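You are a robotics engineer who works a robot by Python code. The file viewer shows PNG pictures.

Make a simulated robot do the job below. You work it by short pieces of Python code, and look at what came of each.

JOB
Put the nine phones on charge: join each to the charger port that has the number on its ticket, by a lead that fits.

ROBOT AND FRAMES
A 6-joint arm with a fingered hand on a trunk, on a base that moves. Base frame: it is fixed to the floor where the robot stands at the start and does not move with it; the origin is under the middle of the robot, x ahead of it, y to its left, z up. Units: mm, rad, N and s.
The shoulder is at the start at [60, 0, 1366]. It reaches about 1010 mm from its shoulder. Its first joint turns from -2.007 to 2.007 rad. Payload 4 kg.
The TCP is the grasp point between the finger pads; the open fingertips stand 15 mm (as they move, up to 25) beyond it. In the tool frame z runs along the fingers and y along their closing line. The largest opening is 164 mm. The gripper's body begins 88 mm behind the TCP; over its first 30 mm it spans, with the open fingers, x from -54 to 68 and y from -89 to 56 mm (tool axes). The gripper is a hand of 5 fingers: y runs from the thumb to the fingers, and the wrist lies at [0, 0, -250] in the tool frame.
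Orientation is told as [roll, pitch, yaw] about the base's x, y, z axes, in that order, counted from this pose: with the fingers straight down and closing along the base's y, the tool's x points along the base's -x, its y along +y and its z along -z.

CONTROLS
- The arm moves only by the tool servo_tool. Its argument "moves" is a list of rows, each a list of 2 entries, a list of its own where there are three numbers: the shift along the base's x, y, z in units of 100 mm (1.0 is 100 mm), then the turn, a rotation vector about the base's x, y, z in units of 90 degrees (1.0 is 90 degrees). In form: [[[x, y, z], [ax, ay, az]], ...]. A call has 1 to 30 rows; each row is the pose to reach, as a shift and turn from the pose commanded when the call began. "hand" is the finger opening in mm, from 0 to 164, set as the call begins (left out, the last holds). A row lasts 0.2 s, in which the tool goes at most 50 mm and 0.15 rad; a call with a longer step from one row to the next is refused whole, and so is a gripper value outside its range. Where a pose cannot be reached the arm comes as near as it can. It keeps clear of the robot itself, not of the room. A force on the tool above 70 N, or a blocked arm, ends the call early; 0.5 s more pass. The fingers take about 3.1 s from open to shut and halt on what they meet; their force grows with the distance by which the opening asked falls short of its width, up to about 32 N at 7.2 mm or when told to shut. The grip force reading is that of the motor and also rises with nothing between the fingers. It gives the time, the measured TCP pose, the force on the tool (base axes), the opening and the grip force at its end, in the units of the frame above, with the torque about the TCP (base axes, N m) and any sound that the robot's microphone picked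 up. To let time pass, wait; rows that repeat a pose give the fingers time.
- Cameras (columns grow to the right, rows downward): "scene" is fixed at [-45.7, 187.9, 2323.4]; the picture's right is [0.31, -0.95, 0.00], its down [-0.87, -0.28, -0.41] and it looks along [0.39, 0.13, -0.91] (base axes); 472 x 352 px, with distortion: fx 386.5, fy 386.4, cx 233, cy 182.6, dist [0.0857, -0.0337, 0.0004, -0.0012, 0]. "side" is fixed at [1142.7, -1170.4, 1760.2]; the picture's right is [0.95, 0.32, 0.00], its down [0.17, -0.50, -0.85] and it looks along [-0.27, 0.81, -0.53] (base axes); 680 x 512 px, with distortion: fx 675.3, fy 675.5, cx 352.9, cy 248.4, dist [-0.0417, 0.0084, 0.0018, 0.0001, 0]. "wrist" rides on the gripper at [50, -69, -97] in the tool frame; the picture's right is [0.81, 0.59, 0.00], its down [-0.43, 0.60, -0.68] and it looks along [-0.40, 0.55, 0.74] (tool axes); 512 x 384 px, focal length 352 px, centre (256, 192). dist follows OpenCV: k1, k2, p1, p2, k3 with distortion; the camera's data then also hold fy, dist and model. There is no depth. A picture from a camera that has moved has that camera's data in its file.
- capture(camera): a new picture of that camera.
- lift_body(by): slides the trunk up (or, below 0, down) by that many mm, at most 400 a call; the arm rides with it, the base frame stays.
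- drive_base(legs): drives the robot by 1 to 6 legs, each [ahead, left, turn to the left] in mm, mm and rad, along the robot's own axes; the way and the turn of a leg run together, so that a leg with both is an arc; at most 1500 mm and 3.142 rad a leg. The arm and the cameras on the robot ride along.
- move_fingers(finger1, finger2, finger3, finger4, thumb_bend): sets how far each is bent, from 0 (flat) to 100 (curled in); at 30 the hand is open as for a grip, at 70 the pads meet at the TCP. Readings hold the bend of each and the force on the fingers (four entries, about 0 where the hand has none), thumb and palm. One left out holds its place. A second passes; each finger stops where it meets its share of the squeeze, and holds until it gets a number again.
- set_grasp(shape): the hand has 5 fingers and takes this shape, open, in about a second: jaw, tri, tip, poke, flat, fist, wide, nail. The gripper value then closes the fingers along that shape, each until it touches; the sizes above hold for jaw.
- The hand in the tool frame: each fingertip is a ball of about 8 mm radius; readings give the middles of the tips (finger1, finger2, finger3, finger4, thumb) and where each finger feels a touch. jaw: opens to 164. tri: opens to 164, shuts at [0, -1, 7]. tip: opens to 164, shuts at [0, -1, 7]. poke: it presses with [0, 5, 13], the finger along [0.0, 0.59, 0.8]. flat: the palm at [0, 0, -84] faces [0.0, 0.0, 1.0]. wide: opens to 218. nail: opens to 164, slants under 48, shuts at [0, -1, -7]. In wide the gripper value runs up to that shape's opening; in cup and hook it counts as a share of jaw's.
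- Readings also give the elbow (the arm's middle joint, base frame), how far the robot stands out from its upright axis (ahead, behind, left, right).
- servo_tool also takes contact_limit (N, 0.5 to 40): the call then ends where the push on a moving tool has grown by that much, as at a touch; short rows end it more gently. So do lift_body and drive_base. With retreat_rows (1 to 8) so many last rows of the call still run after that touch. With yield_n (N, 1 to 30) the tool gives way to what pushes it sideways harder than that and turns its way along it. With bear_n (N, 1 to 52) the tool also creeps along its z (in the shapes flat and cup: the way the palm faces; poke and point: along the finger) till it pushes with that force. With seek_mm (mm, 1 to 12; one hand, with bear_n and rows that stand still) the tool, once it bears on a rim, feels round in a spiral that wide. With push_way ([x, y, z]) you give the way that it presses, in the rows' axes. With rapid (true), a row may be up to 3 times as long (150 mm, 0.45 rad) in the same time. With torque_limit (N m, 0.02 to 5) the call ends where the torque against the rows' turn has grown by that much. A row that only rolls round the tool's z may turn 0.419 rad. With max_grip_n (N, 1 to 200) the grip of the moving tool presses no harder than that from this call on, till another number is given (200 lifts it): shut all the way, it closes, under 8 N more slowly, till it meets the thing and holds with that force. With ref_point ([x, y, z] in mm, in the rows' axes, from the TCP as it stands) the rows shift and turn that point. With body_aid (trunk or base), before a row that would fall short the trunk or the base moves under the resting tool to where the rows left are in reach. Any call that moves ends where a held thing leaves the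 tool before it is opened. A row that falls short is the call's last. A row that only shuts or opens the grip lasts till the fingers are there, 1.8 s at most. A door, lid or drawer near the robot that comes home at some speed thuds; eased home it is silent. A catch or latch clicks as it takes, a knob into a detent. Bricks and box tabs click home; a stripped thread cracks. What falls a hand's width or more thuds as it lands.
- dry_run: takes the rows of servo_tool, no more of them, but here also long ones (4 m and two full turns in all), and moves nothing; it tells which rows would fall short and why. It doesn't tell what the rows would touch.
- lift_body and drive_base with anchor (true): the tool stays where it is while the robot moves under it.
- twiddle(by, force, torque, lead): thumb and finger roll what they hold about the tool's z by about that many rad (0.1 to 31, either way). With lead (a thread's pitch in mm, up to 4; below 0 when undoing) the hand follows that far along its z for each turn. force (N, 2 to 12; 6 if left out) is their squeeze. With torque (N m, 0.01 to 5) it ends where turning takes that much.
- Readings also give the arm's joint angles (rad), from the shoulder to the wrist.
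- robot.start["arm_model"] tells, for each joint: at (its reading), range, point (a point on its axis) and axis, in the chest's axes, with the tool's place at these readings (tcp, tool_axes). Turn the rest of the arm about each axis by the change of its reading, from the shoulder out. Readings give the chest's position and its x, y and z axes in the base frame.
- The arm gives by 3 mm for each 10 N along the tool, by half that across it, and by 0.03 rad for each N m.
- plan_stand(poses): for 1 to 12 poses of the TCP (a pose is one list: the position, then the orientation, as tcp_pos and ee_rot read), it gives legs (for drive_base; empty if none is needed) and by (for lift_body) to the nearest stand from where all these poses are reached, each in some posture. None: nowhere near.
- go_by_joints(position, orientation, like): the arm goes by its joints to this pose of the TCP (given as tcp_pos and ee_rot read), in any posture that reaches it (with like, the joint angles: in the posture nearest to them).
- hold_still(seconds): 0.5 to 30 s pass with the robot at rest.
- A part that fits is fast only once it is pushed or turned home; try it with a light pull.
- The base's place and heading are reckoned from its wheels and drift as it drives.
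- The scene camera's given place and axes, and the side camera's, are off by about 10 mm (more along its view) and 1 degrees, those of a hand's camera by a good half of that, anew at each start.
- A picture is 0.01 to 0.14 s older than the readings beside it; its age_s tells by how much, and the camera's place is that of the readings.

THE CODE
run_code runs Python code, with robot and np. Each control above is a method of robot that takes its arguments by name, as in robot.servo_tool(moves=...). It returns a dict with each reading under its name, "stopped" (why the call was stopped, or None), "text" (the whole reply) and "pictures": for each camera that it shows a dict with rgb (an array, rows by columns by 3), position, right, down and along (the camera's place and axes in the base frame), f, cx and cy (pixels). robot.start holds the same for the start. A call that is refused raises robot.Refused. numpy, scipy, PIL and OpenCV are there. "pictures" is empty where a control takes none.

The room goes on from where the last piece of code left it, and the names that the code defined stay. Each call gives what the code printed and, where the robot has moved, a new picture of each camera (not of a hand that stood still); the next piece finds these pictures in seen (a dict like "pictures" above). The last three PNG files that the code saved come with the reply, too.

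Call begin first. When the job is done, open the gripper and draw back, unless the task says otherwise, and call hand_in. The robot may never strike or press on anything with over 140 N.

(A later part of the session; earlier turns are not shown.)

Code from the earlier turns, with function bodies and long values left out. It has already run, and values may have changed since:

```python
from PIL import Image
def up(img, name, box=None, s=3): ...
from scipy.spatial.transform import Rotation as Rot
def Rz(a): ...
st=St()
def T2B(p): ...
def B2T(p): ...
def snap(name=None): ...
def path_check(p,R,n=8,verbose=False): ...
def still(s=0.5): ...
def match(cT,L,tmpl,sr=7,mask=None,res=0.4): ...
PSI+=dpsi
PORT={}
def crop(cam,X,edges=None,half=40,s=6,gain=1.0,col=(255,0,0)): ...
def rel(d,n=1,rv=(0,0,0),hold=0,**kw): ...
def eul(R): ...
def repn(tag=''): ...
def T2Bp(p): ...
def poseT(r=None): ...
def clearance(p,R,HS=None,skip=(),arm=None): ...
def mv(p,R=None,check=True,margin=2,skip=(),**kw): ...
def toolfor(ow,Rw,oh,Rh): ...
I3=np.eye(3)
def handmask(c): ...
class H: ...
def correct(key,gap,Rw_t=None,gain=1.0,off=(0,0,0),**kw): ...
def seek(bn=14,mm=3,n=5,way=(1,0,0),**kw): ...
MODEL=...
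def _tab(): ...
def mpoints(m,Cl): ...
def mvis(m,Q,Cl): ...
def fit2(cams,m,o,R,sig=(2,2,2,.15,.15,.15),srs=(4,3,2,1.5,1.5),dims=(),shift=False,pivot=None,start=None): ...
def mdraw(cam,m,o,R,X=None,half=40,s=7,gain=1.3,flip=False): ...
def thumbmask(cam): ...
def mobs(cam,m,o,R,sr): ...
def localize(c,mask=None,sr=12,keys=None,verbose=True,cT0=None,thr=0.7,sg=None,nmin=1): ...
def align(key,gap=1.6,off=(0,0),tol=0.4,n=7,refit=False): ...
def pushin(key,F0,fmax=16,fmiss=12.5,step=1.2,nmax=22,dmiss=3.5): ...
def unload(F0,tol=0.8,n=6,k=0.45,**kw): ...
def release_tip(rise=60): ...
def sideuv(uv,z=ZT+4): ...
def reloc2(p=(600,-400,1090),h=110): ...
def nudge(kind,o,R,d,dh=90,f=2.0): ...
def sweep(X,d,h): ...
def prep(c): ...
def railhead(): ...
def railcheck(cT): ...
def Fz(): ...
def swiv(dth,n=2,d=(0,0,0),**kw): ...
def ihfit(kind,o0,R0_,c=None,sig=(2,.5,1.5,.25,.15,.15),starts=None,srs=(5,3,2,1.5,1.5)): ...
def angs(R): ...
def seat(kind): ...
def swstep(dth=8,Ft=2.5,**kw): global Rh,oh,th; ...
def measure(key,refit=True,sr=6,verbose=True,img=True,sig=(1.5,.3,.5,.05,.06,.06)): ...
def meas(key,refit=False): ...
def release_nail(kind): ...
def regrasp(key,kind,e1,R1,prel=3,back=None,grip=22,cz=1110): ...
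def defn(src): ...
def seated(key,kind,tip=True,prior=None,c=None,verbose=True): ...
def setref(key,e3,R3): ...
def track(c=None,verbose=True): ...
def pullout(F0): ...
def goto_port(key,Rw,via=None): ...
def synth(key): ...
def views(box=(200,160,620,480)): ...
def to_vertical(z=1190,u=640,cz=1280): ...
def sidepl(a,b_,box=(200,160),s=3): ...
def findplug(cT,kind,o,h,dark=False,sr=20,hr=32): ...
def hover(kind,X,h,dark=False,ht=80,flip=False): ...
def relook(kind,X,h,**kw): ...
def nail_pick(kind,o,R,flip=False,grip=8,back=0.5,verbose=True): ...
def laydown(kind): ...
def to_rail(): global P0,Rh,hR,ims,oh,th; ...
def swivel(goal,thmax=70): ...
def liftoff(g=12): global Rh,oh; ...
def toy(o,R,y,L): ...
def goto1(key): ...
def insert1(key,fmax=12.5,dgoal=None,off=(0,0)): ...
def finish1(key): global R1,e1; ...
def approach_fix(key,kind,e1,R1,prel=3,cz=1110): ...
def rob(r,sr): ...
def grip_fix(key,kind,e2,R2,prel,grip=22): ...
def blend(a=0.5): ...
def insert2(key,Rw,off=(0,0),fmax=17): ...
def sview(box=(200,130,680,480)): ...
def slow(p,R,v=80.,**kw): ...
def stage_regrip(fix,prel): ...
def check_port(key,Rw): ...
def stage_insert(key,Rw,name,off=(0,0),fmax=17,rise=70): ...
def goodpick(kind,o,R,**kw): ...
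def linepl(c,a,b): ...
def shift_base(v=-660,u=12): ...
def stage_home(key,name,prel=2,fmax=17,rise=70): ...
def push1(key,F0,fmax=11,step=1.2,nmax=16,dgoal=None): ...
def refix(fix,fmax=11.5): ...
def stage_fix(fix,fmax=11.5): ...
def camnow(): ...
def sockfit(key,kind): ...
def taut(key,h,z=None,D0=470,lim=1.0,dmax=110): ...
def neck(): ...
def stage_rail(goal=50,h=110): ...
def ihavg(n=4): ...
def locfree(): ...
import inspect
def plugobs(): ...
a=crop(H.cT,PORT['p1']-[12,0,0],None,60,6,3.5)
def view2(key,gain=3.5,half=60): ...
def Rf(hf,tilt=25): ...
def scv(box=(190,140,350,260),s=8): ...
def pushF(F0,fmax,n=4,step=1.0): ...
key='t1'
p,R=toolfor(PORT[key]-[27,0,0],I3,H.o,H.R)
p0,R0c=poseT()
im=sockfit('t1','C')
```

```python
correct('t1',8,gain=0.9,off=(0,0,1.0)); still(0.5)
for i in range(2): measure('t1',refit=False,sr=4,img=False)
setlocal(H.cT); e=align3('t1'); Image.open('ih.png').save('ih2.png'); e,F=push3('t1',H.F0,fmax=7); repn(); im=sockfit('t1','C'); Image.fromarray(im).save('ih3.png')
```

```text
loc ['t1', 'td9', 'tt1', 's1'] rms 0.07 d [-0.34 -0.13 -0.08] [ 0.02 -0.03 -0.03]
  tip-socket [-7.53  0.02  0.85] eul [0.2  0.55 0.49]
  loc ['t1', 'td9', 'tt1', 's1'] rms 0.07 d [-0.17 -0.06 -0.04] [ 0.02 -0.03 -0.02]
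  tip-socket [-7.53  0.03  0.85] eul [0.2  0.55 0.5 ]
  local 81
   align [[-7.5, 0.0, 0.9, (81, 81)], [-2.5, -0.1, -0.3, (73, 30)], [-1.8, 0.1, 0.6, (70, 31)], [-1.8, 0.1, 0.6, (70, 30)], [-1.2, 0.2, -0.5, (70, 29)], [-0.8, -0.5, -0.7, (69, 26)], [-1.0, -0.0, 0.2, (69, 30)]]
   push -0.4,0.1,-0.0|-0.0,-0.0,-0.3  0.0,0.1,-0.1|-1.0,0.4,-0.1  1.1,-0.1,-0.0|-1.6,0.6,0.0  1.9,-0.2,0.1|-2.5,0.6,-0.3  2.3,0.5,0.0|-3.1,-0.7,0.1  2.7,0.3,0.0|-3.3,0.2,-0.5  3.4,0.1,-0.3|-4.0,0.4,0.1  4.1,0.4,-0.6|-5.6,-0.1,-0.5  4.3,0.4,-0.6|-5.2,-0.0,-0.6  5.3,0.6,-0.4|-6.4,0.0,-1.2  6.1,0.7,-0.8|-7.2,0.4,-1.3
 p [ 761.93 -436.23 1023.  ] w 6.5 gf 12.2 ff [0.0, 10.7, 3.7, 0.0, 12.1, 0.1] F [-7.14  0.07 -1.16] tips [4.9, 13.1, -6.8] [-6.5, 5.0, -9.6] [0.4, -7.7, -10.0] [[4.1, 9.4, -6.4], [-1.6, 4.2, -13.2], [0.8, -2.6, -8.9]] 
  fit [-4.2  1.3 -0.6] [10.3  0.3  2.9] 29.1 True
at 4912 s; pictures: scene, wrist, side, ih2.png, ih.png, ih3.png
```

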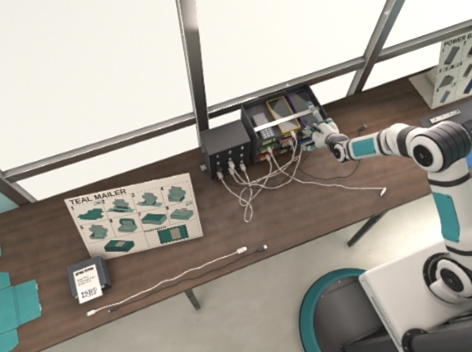

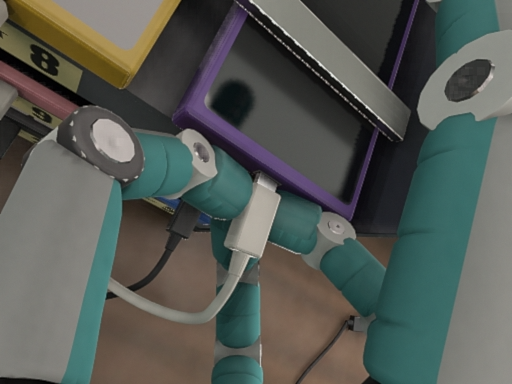

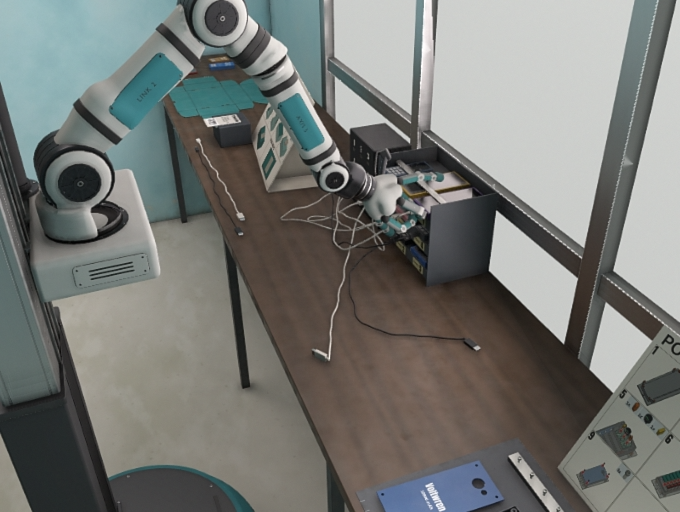

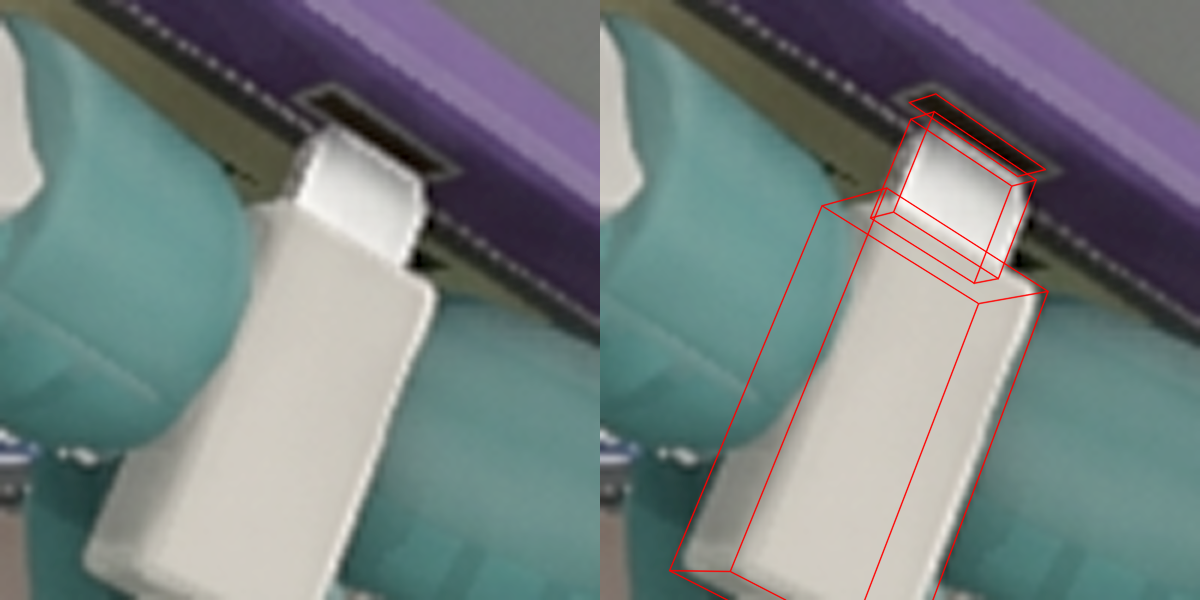

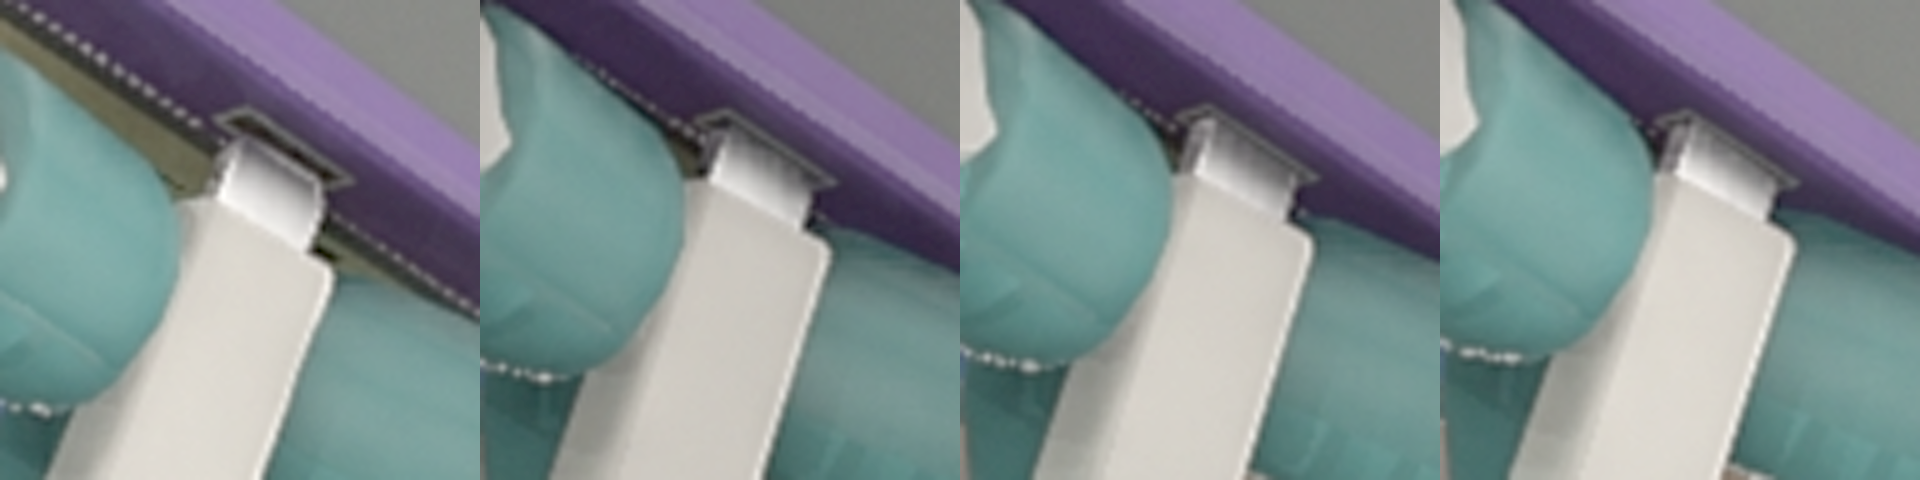

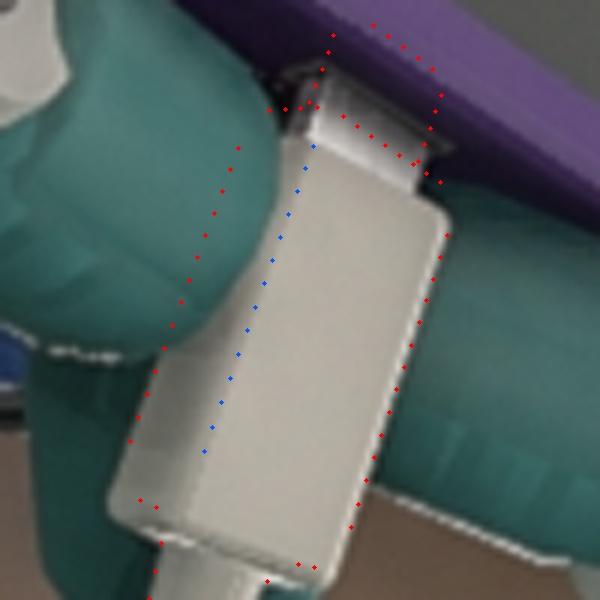

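```python
import inspect
r=still(0.5)
print(B2T(st.r['mean force'])-H.F0, st.r['opening'] if 'opening' in st.r else st.r.keys())
print(MODEL['C'])
c=snap(); up(c['rgb'],'w.png',s=2)
```

```text
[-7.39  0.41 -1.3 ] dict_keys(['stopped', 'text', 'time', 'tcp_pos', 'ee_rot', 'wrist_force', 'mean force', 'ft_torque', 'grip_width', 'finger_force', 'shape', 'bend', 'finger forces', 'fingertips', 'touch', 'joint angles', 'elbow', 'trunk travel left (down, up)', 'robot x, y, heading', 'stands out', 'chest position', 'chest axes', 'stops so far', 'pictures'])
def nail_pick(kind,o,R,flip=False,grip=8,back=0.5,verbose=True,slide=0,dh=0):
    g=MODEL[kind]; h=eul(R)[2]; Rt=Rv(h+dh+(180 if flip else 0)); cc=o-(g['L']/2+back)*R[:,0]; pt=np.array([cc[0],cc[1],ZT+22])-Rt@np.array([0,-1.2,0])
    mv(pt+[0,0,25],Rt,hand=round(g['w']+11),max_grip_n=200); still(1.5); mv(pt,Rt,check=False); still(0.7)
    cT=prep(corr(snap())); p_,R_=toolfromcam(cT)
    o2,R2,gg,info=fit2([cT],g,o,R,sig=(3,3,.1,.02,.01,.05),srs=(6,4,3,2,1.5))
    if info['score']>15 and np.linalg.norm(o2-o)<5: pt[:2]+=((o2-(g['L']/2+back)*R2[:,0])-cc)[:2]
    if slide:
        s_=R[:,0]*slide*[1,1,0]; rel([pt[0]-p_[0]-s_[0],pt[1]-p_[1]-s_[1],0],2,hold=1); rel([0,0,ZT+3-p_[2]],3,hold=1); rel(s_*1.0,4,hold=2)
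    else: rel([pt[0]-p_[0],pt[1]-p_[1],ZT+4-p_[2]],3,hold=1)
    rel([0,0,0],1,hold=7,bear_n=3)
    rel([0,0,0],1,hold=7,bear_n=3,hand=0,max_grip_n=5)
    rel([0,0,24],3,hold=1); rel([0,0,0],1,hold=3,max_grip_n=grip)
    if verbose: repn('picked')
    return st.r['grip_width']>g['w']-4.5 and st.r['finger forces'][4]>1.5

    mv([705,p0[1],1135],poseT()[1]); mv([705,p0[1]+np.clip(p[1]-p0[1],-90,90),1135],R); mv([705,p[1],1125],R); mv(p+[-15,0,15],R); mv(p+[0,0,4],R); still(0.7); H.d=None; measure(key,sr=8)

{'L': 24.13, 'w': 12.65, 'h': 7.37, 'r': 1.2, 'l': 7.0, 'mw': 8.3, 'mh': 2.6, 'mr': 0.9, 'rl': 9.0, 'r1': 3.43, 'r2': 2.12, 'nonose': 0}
at 4913 s; pictures: scene, wrist, side, w.png
```

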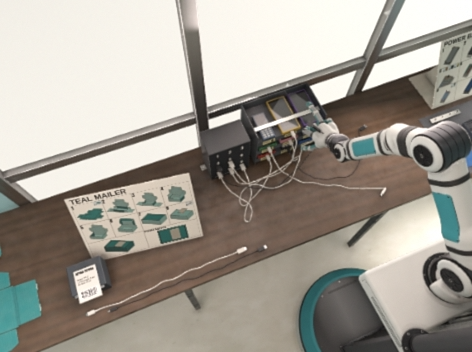

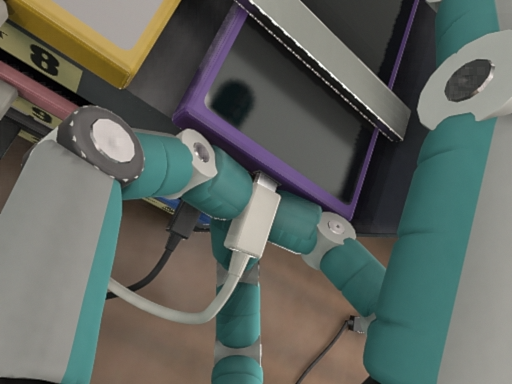

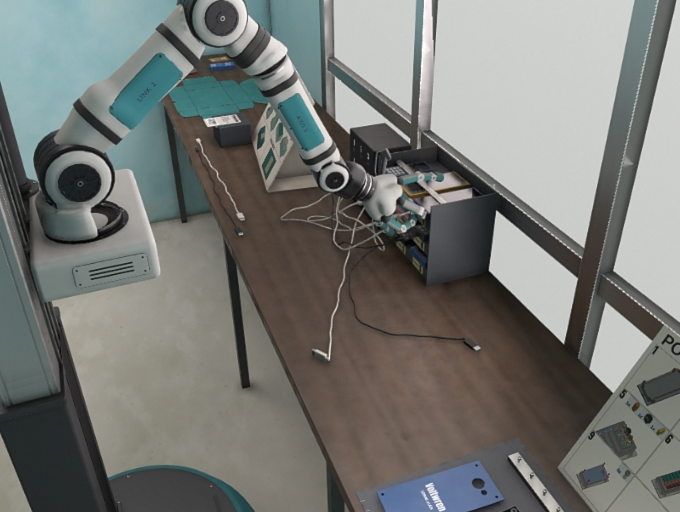

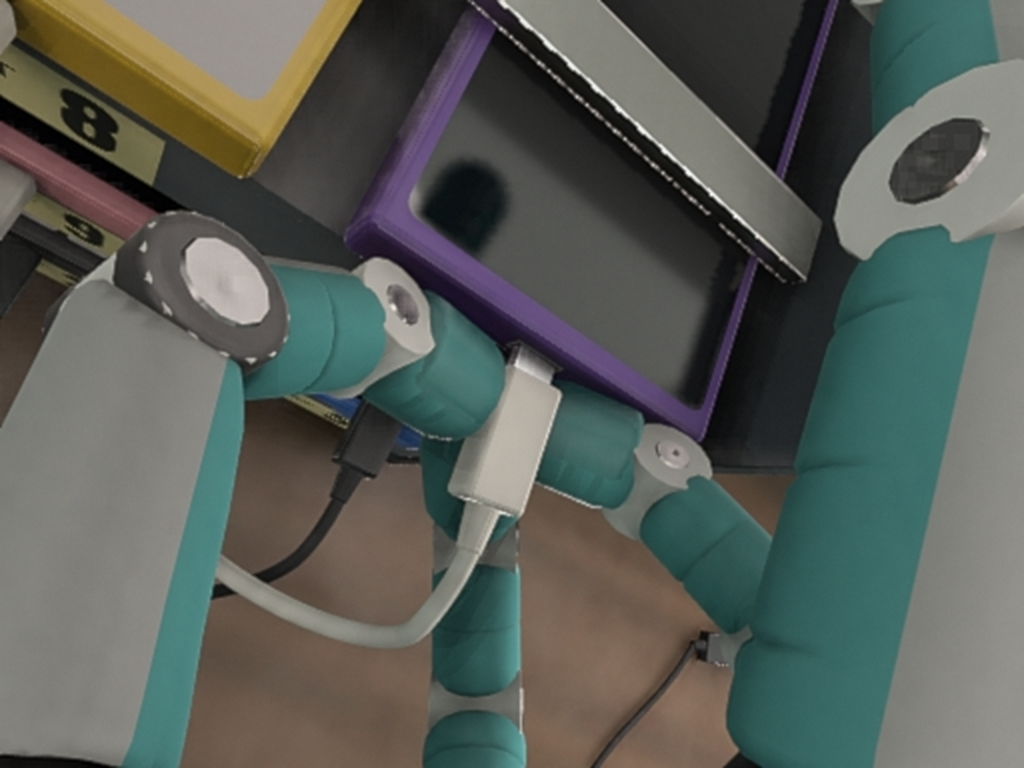

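```python
print(unload(H.F0,tol=1.0))
repn('now')
print(st.r['fingertips'], st.r['touch'])
ihbest(12)
e=meas3('t1'); print(e, eul(H.Rw))
im=sockfit('t1','C'); Image.fromarray(np.hstack([im,crop(H.cT,PORT['t1']-[10,0,0],None,50,6,1.0)])).save('ih.png')
p,R=poseT(); print(p,eul(R)); 
for i in (1,4): print(p+R@np.array(st.r['fingertips'][i])-PORT['t1'])
```

```text
[-0.92 -0.42 -0.28]
now p [ 759.56 -436.76 1023.  ] w 4.6 gf 8.3 ff [0.1, 8.0, 2.1, 0.0, 6.6, 0.1] F [-0.88 -0.75 -0.14] tips [6.0, 13.5, -5.7] [-5.2, 6.2, -8.7] [-0.2, -8.6, -8.5] [[5.3, 8.3, -6.0], [0.2, 3.8, -12.0], [1.0, -4.2, -8.9]] 
[[88.2, -29.1, 4.7], [6.0, 13.5, -5.7], [-5.2, 6.2, -8.7], [-89.2, -28.3, 4.7], [-0.2, -8.6, -8.5]] [None, [5.3, 8.3, -6.0], [0.2, 3.8, -12.0], None, [1.0, -4.2, -8.9]]
   35.2 [11.3  0.2 -2.2] th 60 yaw 10 roll -8 [[-7.6, -6.3, -4.1], [-10.0, 7.0, -4.6]]
   34.6 [11.2  0.3 -2.1] th 60 yaw 10 roll -8 [[-7.7, -6.2, -4.1], [-10.0, 7.1, -4.5]]
   33.8 [11.4  0.4 -2.2] th 60 yaw 9 roll -2 [[-7.5, -6.7, -3.7], [-10.1, 6.5, -5.5]]
   32.7 [10.4  1.  -2.5] th 59 yaw 11 roll -8 [[-6.9, -5.7, -3.4], [-9.2, 7.7, -3.8]]
   32.4 [11.1  0.7 -1.8] th 59 yaw 10 roll -7 [[-7.9, -5.8, -3.6], [-10.2, 7.5, -4.0]]
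[3.66 0.54 0.5 ] [4.61 2.42 2.41]
  fit [-3.8 -0.2 -0.1] [4.4 3.8 1. ] 31.2 True
[ 759.56 -436.76 1023.  ] [-160.4   -53.34  -24.73]
[-13.12 -11.56  -4.68]
[-15.48  11.42  -3.66]
at 4916 s; pictures: scene, wrist, side, ih2.png, ih.png
```

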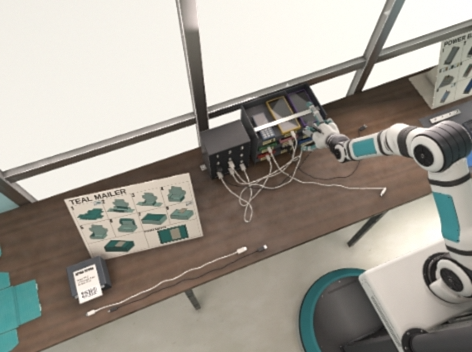

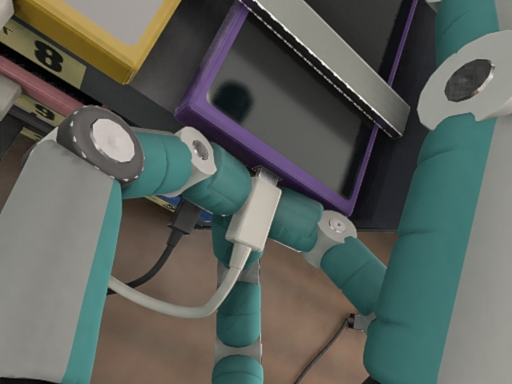

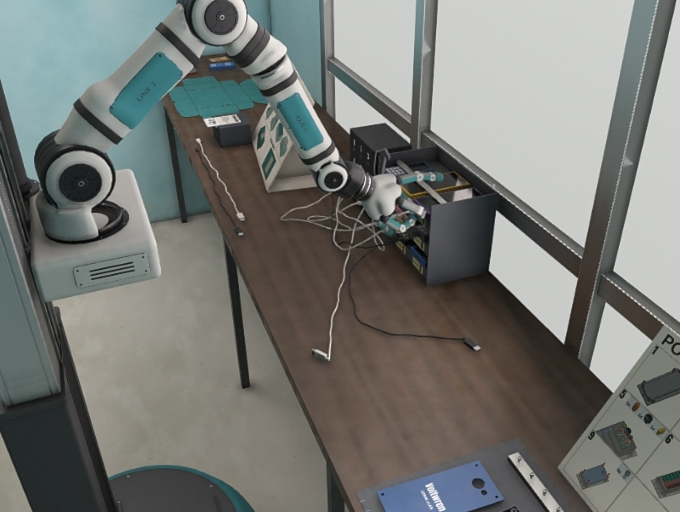

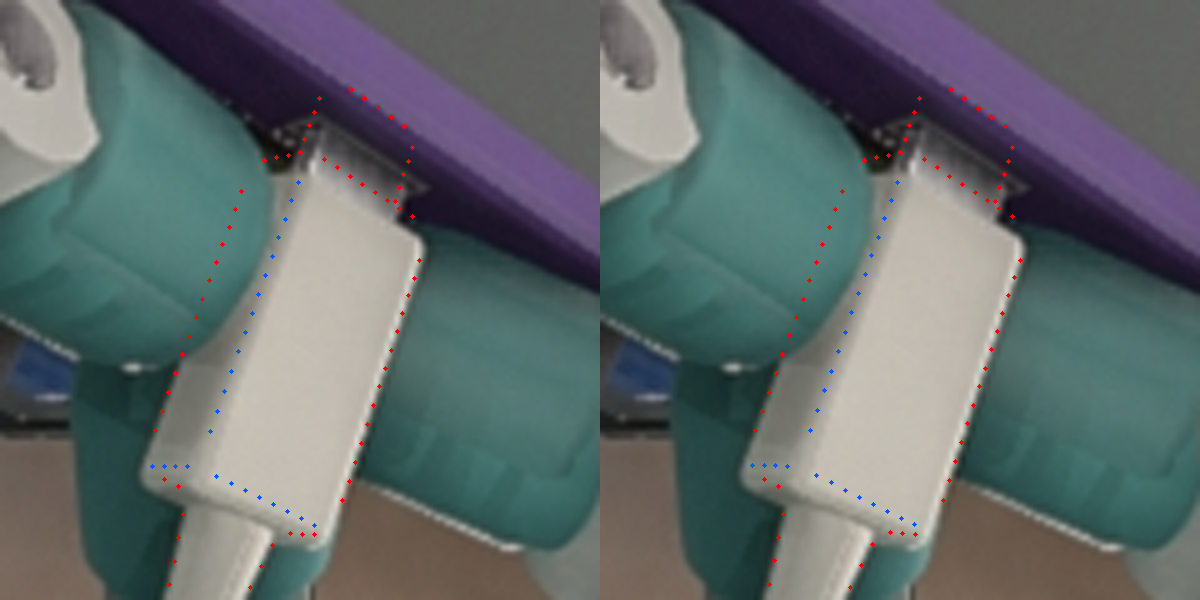

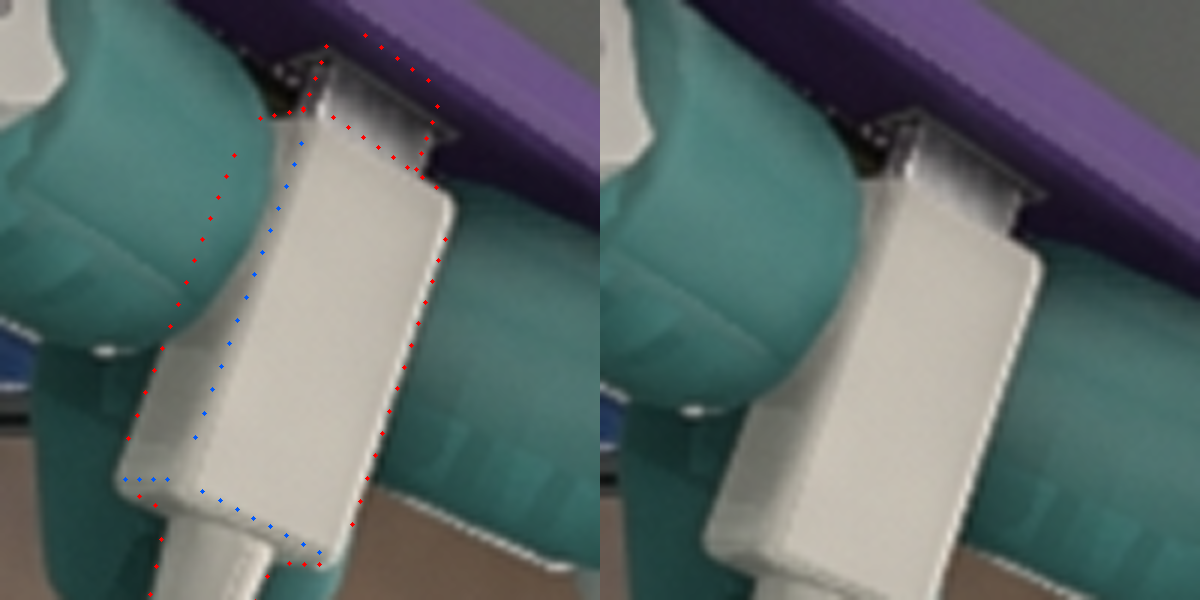

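```python
Rw=Rot.from_euler('xyz',[4.5,3.0,1.7],degrees=True).as_matrix()
rv=Rot.from_matrix(Rw.T).as_rotvec()*0.9
p,R=poseT(); tipw=H.pt*0+ (PORT['t1']+[1,0,0])-H.pt
rel([0,0,0],3,rv=rv,hold=3,ref_point=[float(x) for x in T2B(tipw)])
print(Fz()-H.F0); print(unload(H.F0,tol=1.0)); repn('sq')
ims_=[sockfit('t1','C')]
for i in range(3):
    F=Fz()-H.F0
    rel([0.9,np.clip(0.2*F[1],-.5,.5)*(abs(F[1])>.6),np.clip(0.2*F[2],-.6,.6)*(abs(F[2])>.6)],1,hold=3); print((Fz()-H.F0).round(1),poseT()[0].round(1),st.r['grip_width'],st.r['finger forces'])
    ims_.append(sockfit('t1','C'))
    if (Fz()-H.F0)[0]<-6.5: break
Image.fromarray(np.hstack(ims_[:1]+ims_[-2:])).save('ih.png')
```

```text
[-0.52 -0.26  0.12]
[-0.52 -0.26  0.12]
sq p [ 759.52 -436.33 1022.4 ] w 4.8 gf 8.6 ff [0.0, 7.9, 1.9, 0.0, 7.0, 0.0] F [-0.48 -0.59  0.26] tips [6.0, 13.5, -5.7] [-5.8, 5.2, -9.7] [-0.5, -8.4, -8.0] [[5.1, 7.0, -5.5], [-0.1, 4.6, -12.1], [2.3, -4.9, -8.6]] 
  fit [-4.3 -0.4  0.5] [-0.3 -1.8  3. ] 35.9 True
[-1.2 -0.7 -0.1] [ 759.8 -436.3 1022.3] 4.8 [0.0, 8.0, 2.0, 0.0, 7.1, 0.0]
  fit [-4.2 -0.4  0.4] [-0.3 -2.1  2.9] 36.3 True
[-2.2  0.1 -0.5] [ 760.9 -437.5 1022.7] 4.8 [0.0, 10.1, 3.6, 0.1, 11.5, 0.0]
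  fit [-5.1 -0.8  0.3] [ 0.1 -3.3  4.8] 30.6 False
[-3.7  0.6 -1.2] [ 761.2 -437.4 1023.2] 4.6 [0.0, 10.4, 3.7, 0.1, 12.2, 0.0]
  fit [-5.8  1.4 -1.5] [0.1 0.6 3.2] 30.5 True
at 4921 s; pictures: scene, wrist, side, ih.png
```

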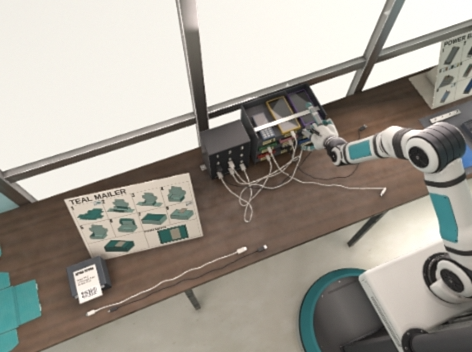

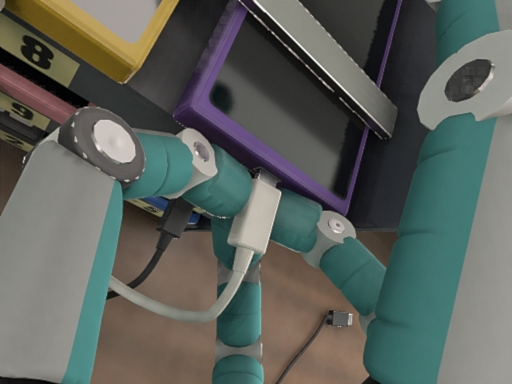

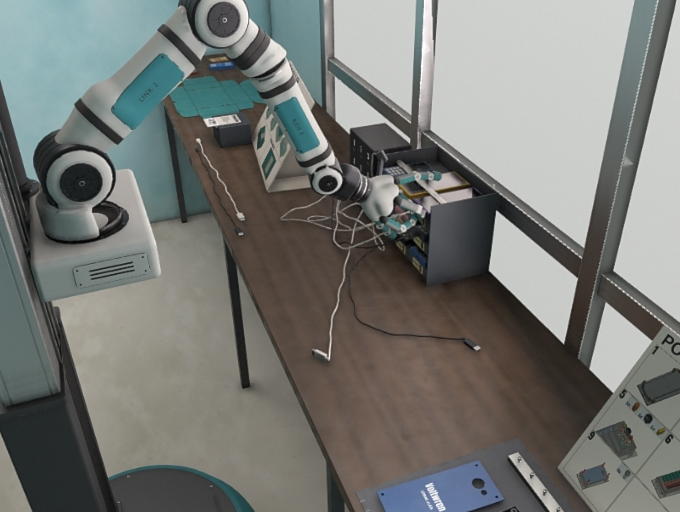

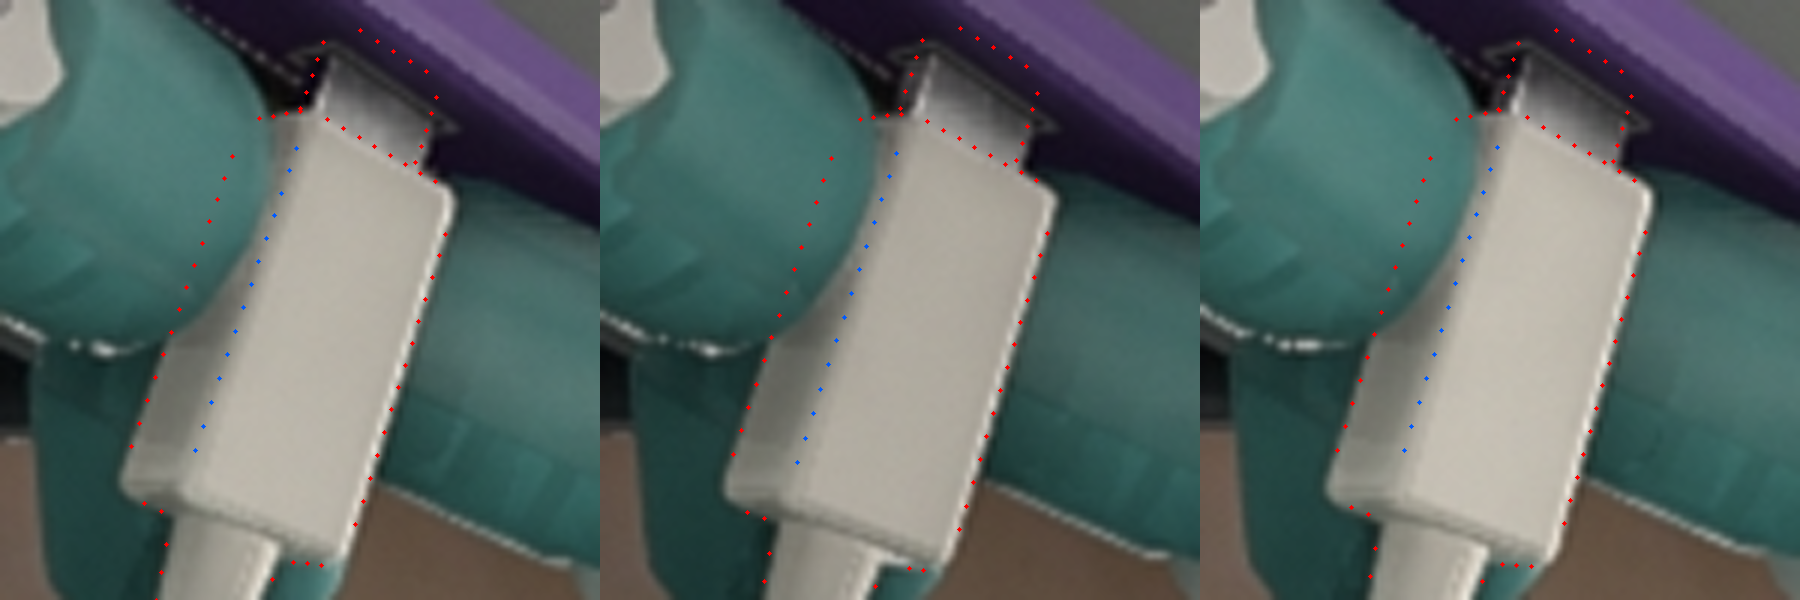

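```python
ims_=[]
def cr(key='t1'):
    cT,okl=camnow(); return crop(cT,PORT[key]-[8,0,0],None,40,6,1.0)
ims_.append(cr())
for i in range(4):
    F=Fz()-H.F0
    rel([0.9,np.clip(0.2*F[1],-.5,.5)*(abs(F[1])>.6),np.clip(0.2*F[2],-.6,.6)*(abs(F[2])>.6)],1,hold=3); print((Fz()-H.F0).round(1),poseT()[0].round(1),st.r['grip_width'],st.r['finger forces'],st.r['touch'])
    ims_.append(cr())
    if (Fz()-H.F0)[0]<-8: break
Image.fromarray(np.hstack(ims_[:1]+ims_[-3:])).save('ih.png')
```

```text
[-4.5 -0.2 -1. ] [ 761.8 -436.5 1022.5] 4.7 [0.0, 10.7, 3.9, 0.1, 11.5, 0.1] [None, [4.7, 7.6, -7.1], [-0.5, 3.7, -11.8], None, [2.0, -3.8, -9.1]]
[-5.   0.6 -0.8] [ 761.1 -437.9 1021.4] 4.8 [0.0, 10.3, 3.9, 0.1, 12.2, 0.0] [None, [4.3, 7.7, -7.3], [-1.5, 3.7, -12.2], None, [2.0, -3.0, -10.8]]
[-6.8  0.1 -1.1] [ 763.2 -437.2 1021. ] 5.1 [0.0, 10.9, 4.4, 0.1, 12.3, 0.0] [None, [4.6, 8.9, -8.4], [-1.3, 4.3, -11.8], None, [1.9, -3.4, -10.4]]
Traceback (most recent call last):
  File "code392", line 7, in <module>
    rel([0.9,np.clip(0.2*F[1],-.5,.5)*(abs(F[1])>.6),np.clip(0.2*F[2],-.6,.6)*(abs(F[2])>.6)],1,hold=3); print((Fz()-H.F0).round(1),poseT()[0].round(1),st.r['grip_width'],st.r['finger forces'],st.r['touch'])
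                                                                                                                                                                                                 ~~~~^^^^^^^^^
KeyError: 'touch'
at 4930 s; pictures: scene, wrist, side
```

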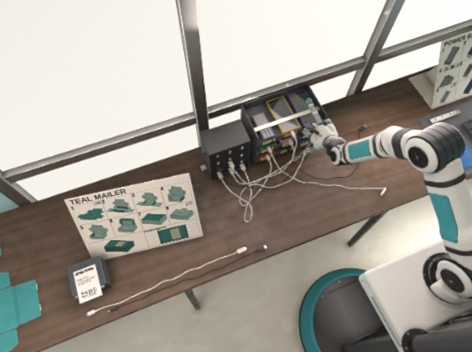

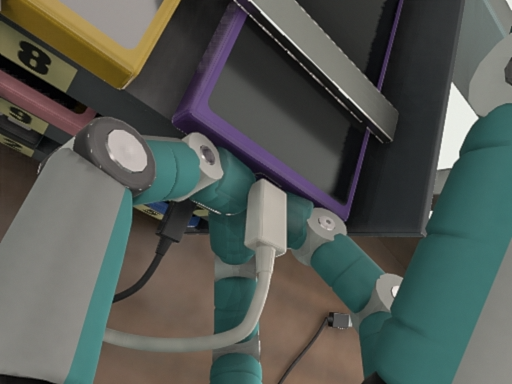

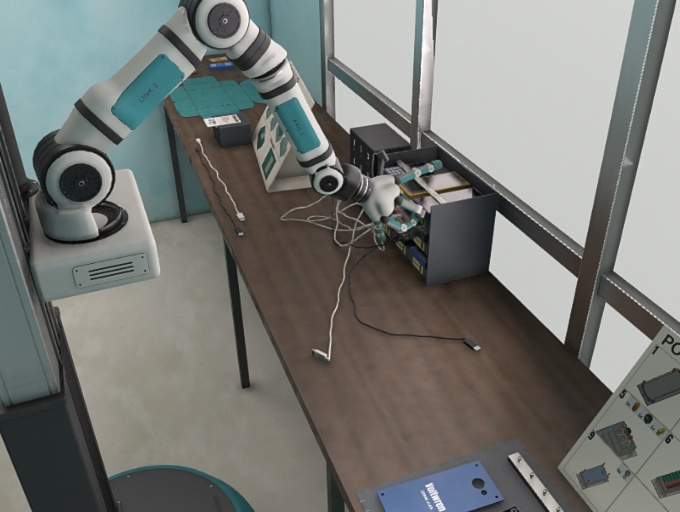

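```python
print(st.r['text'])
r=still(0.5); print(st.r['text'])
ims_.append(cr())
Image.fromarray(np.hstack(ims_[:1]+ims_[-3:])).save('ih.png')
c=snap(); up(c['rgb'],'w.png',s=2)
```

```text
time: 4929.2
tcp_pos: [884.7, 141.7, 1021.2]
ee_rot: [-0.255, 1.005, -2.837]
wrist_force: [-2.4, -3.0, -1.5]
mean force: [-4.03, -3.92, -1.96]
ft_torque: [0.0, -0.04, -0.06]
grip_width: 4.1
finger_force: 0.0
shape: nail
bend: [27.0, 74.0, 77.0, 26.0, 95.0]
finger forces: [0.0, 0.0, 0.0, 0.1, 0.0, 0.1]
fingertips: [[89.6, -29.5, 4.9], [3.4, 11.2, -8.3], [-5.2, 4.3, -11.4], [-91.3, -29.0, 4.4], [0.7, -5.7, -10.0]]
joint angles: [-0.127, 0.785, 0.0, 1.918, 0.344, -0.602, 1.564]
elbow: [567.1, -135.0, 1501.4]
joints allow a turn about the tool's z of: [1.396, -4.538]
trunk travel left (down, up): [-807.0, 183.0]
robot x, y, heading: [333.3, -376.3, 0.697]
stands out: [818.0, 344.0, 308.0, 312.0]
chest position: [336.1, -373.7, 1279.0]
chest axes: [[0.765, 0.6441, -0.0016], [-0.6441, 0.765, -0.0011], [0.0005, 0.0018, 1.0]]
stops so far: 1
time: 4930.2
tcp_pos: [883.6, 141.1, 1020.6]
ee_rot: [-0.255, 1.005, -2.837]
wrist_force: [-6.8, -6.8, -0.2]
mean force: [-7.17, -8.24, 1.8]
ft_torque: [0.06, -0.05, -0.02]
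grip_width: 0.3
finger_force: 11.9
shape: nail
bend: [11.0, 74.0, 74.0, 11.0, 84.0]
finger forces: [0.1, 0.1, 0.0, 0.1, 0.1, 0.0]
fingertips: [[106.5, -35.3, -6.1], [2.2, 7.7, -4.1], [-7.3, 2.2, -3.7], [-106.7, -34.0, -6.2], [0.3, -4.1, -4.9]]
joint angles: [-0.129, 0.785, 0.0, 1.918, 0.346, -0.604, 1.562]
elbow: [568.2, -133.9, 1503.4]
trunk travel left (down, up): [-807.0, 183.0]
robot x, y, heading: [333.2, -376.3, 0.697]
stands out: [816.0, 344.0, 308.0, 312.0]
chest position: [335.4, -373.3, 1278.3]
chest axes: [[0.7649, 0.6442, -0.0009], [-0.6442, 0.7649, -0.0009], [0.0001, 0.0013, 1.0]]
stops so far: 1
at 4931 s; pictures: scene, wrist, side, ih.png, w.png
```

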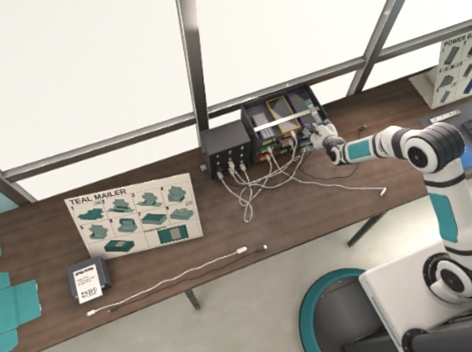

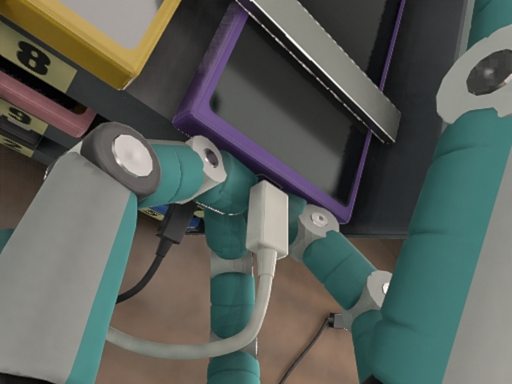

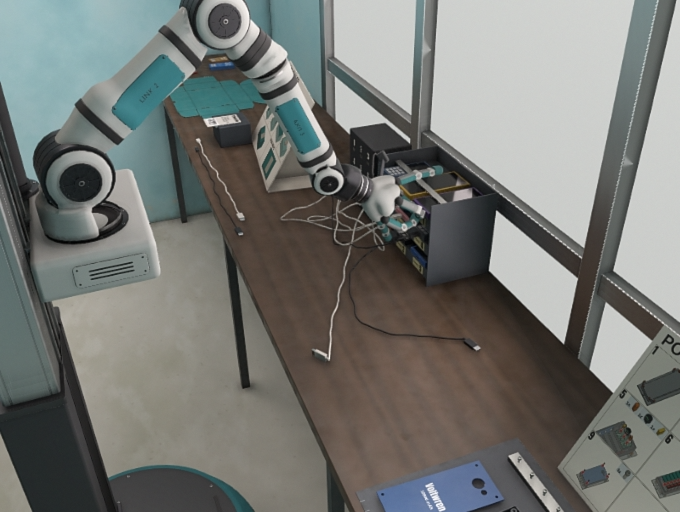

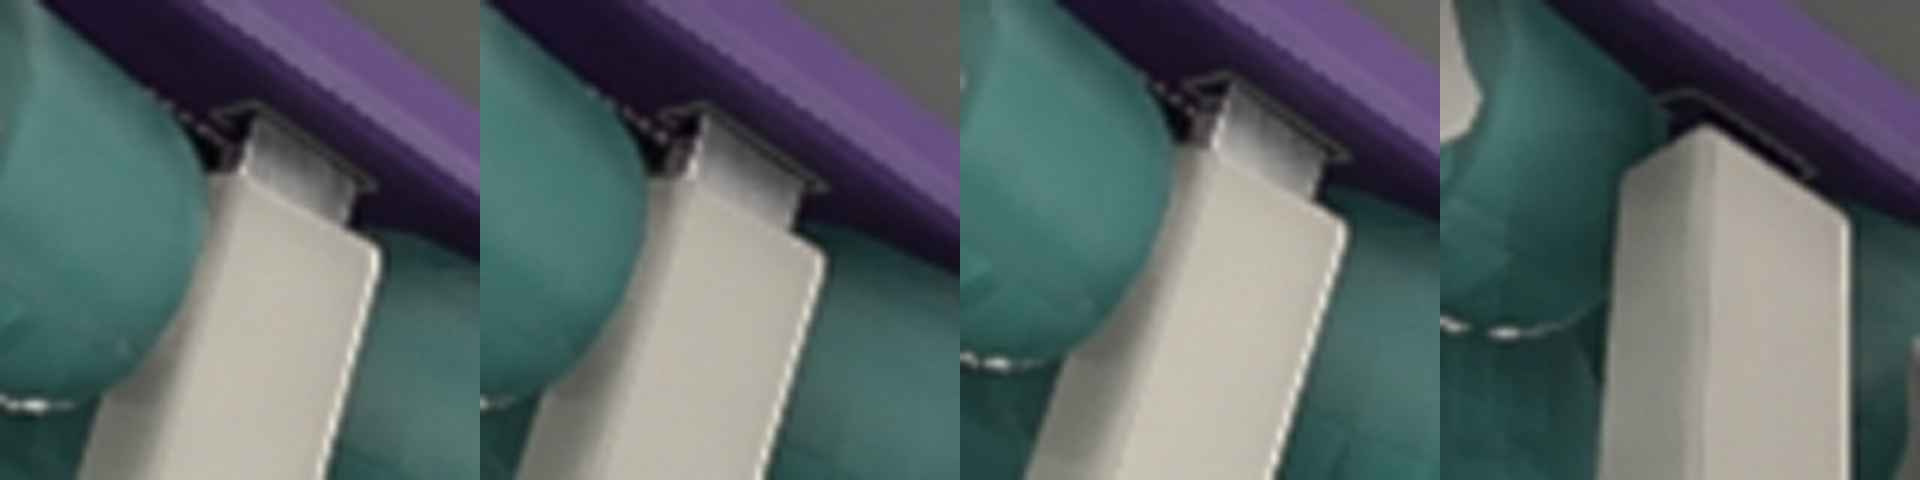

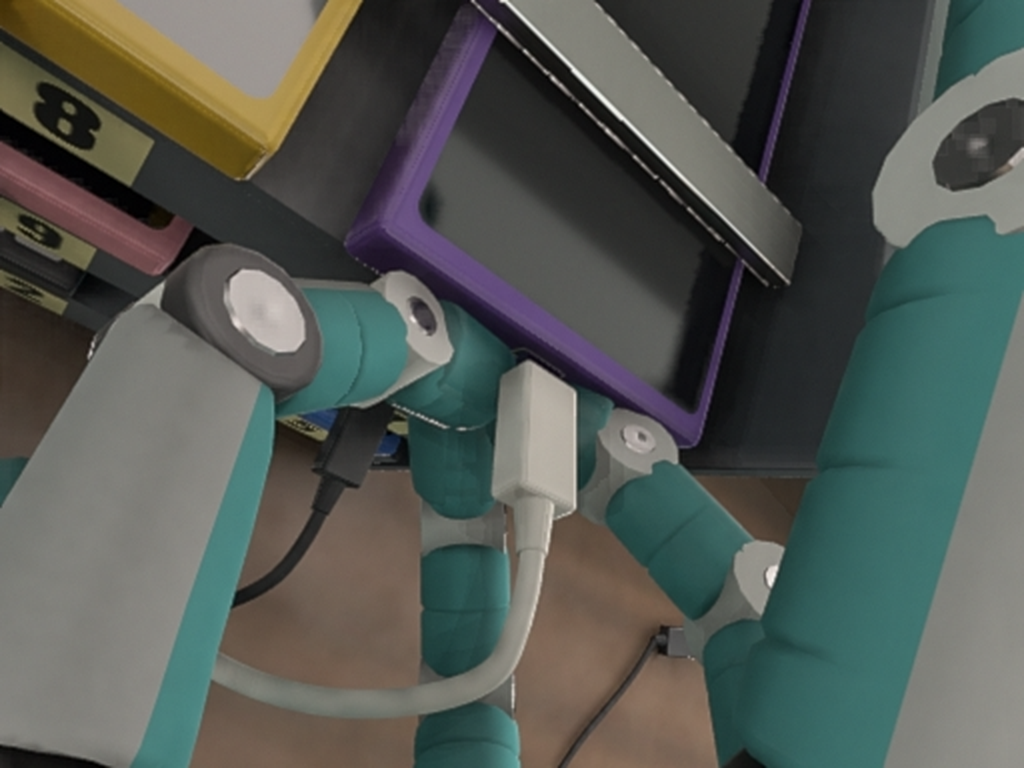

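```python
rel([-5,0,0],3,hold=2); print(Fz()-H.F0)
c=snap(); a=c['rgb'].copy()
rel([-40,0,0],10,hold=2); print(Fz()-H.F0); repn('')
c=snap(); Image.fromarray(np.hstack([a,c['rgb']])).save('w.png')
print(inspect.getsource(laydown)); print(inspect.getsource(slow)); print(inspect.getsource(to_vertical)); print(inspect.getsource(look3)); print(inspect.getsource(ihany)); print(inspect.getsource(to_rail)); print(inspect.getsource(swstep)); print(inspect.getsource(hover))
```

```text
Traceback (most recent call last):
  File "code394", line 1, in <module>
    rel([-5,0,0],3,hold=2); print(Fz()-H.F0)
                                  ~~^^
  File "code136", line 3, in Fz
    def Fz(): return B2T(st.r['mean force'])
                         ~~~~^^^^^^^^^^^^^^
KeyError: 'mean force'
at 4932 s; pictures: scene, wrist, side
```

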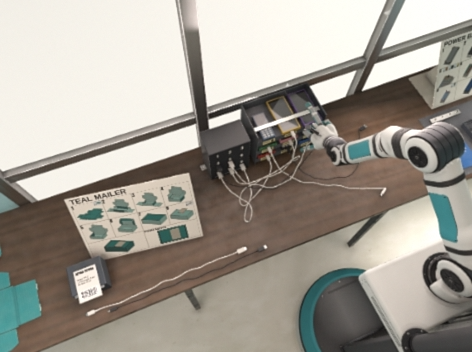

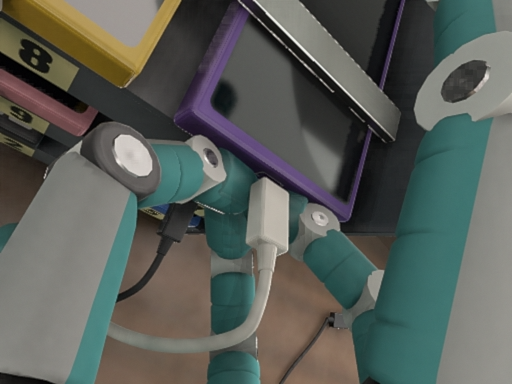

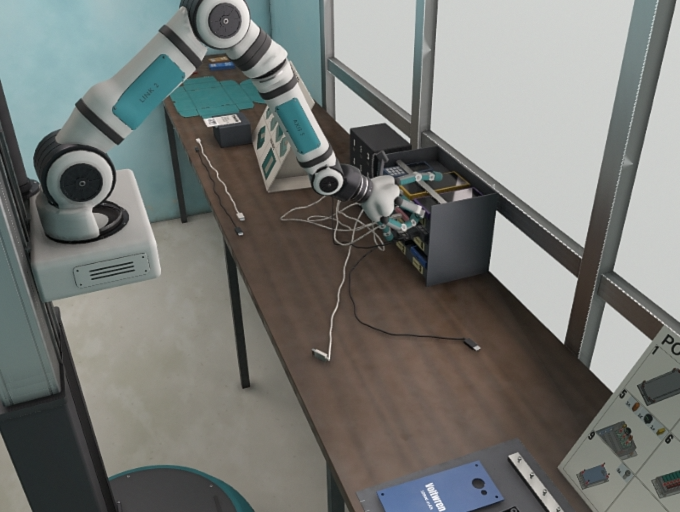

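```python
print(st.r['text'])
still(0.5); print(Fz()-H.F0, poseT()[0])
```

```text
time: 4931.8
tcp_pos: [882.4, 141.7, 1019.7]
ee_rot: [-0.255, 1.004, -2.842]
wrist_force: [-0.2, -2.3, -1.0]
ft_torque: [0.02, 0.03, 0.0]
grip_width: 0.3
finger_force: 12.0
shape: nail
bend: [27.0, 74.0, 74.0, 17.0, 84.0]
finger forces: [0.1, 0.1, 0.0, 0.0, 0.0, 0.0]
fingertips: [[88.8, -28.9, 5.2], [3.6, 6.7, -3.2], [-6.8, 2.4, -3.2], [-99.3, -31.9, 0.4], [0.3, -4.1, -4.9]]
joint angles: [-0.129, 0.782, 0.0, 1.925, 0.34, -0.609, 1.569]
elbow: [566.4, -131.2, 1505.5]
joints allow a turn about the tool's z of: [1.396, -4.538]
trunk travel left (down, up): [-807.0, 183.0]
robot x, y, heading: [333.3, -376.3, 0.697]
stands out: [816.0, 344.0, 308.0, 312.0]
chest position: [335.5, -373.1, 1279.0]
chest axes: [[0.7649, 0.6441, -0.0017], [-0.6442, 0.7649, -0.001], [0.0006, 0.0019, 1.0]]
stops so far: 1
stopped in row 4: the held thing left the tool; the commanded pose is now the measured one
[-1.34 -0.   -0.74] [ 763.15 -435.67 1020.4 ]
    oh,Rh,info=ihfit(H.kind,cen+MODEL[H.kind]['L']/2*Rg[:,0],Rg,starts=[np.zeros(6),np.r_[0,0,0,-.25,0,0],np.r_[0,0,0,.25,0,0],np.r_[0,0,0,.45,0,0]]); ims.append(H.im); r=st.r
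    print(th,'|',angs(Rh),'cen',(oh-MODEL[H.kind]['L']/2*Rh[:,0]).round(1),'sc',info['score'],'w',r['grip_width'],'ff',r['finger forces'][:5],'F',Fz().round(1),'b',r['bend'][0])

at 4935 s; pictures: scene, wrist, side
```

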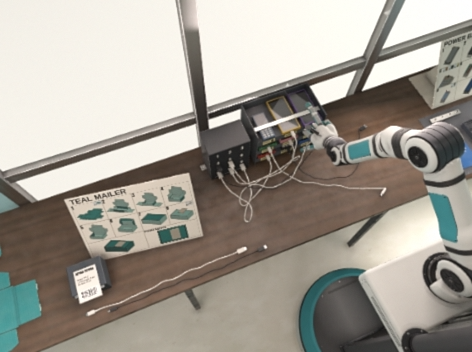

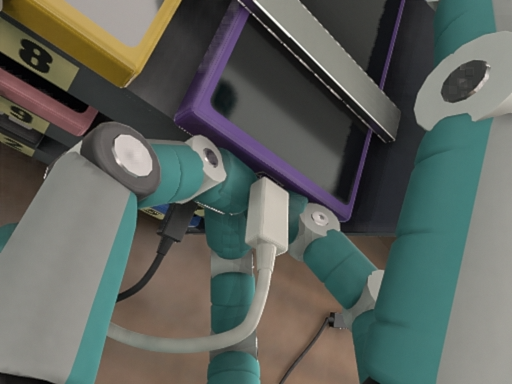

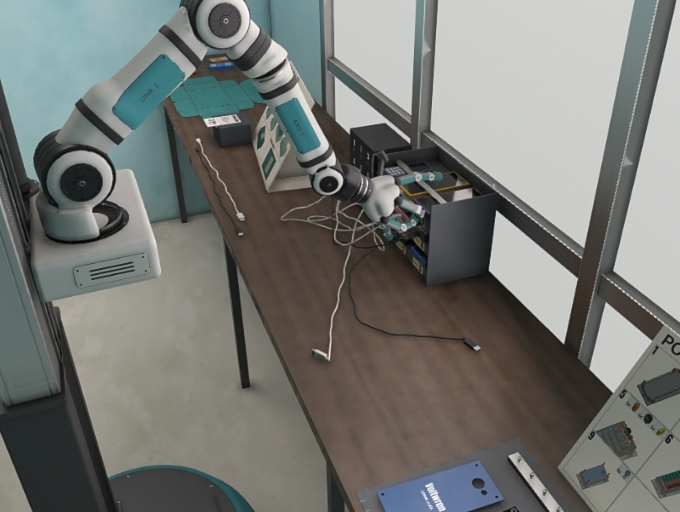

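```python
rel([-12,0,0],6,hold=2); print(st.r['stopped'])
c=snap(); a=c['rgb'].copy()
rel([-45,0,0],10,hold=2); print(st.r['stopped'])
c=snap(); Image.fromarray(np.hstack([a,c['rgb']])).save('w.png')
p,R=poseT()
for P in ([600,-440,960],[560,-420,955],[520,-420,955],[490,-405,955]):
    print(P,path_check(T2Bp(np.array(P,float)),Rz(PSI)@R))
```

```text
None
None
[600, -440, 960] (np.float64(5.714943254447272e-12), np.float64(0.04157660956571296), array([-0.19,  0.81,  0.  ,  2.33,  0.29, -1.03,  1.73]))
[560, -420, 955] (np.float64(3.641892391265034e-11), np.float64(0.051737113450084804), array([-0.29,  0.82,  0.  ,  2.41,  0.37, -1.11,  1.77]))
[520, -420, 955] (np.float64(3.6300926035850543e-12), np.float64(0.06387876248754254), array([-0.34,  0.83,  0.  ,  2.5 ,  0.39, -1.2 ,  1.82]))
[490, -405, 955] (np.float64(1.5389942382970146e-10), np.float64(0.07072217509749334), array([-0.44,  0.84,  0.  ,  2.55,  0.48, -1.24,  1.86]))
at 4943 s; pictures: scene, wrist, side, w.png
```

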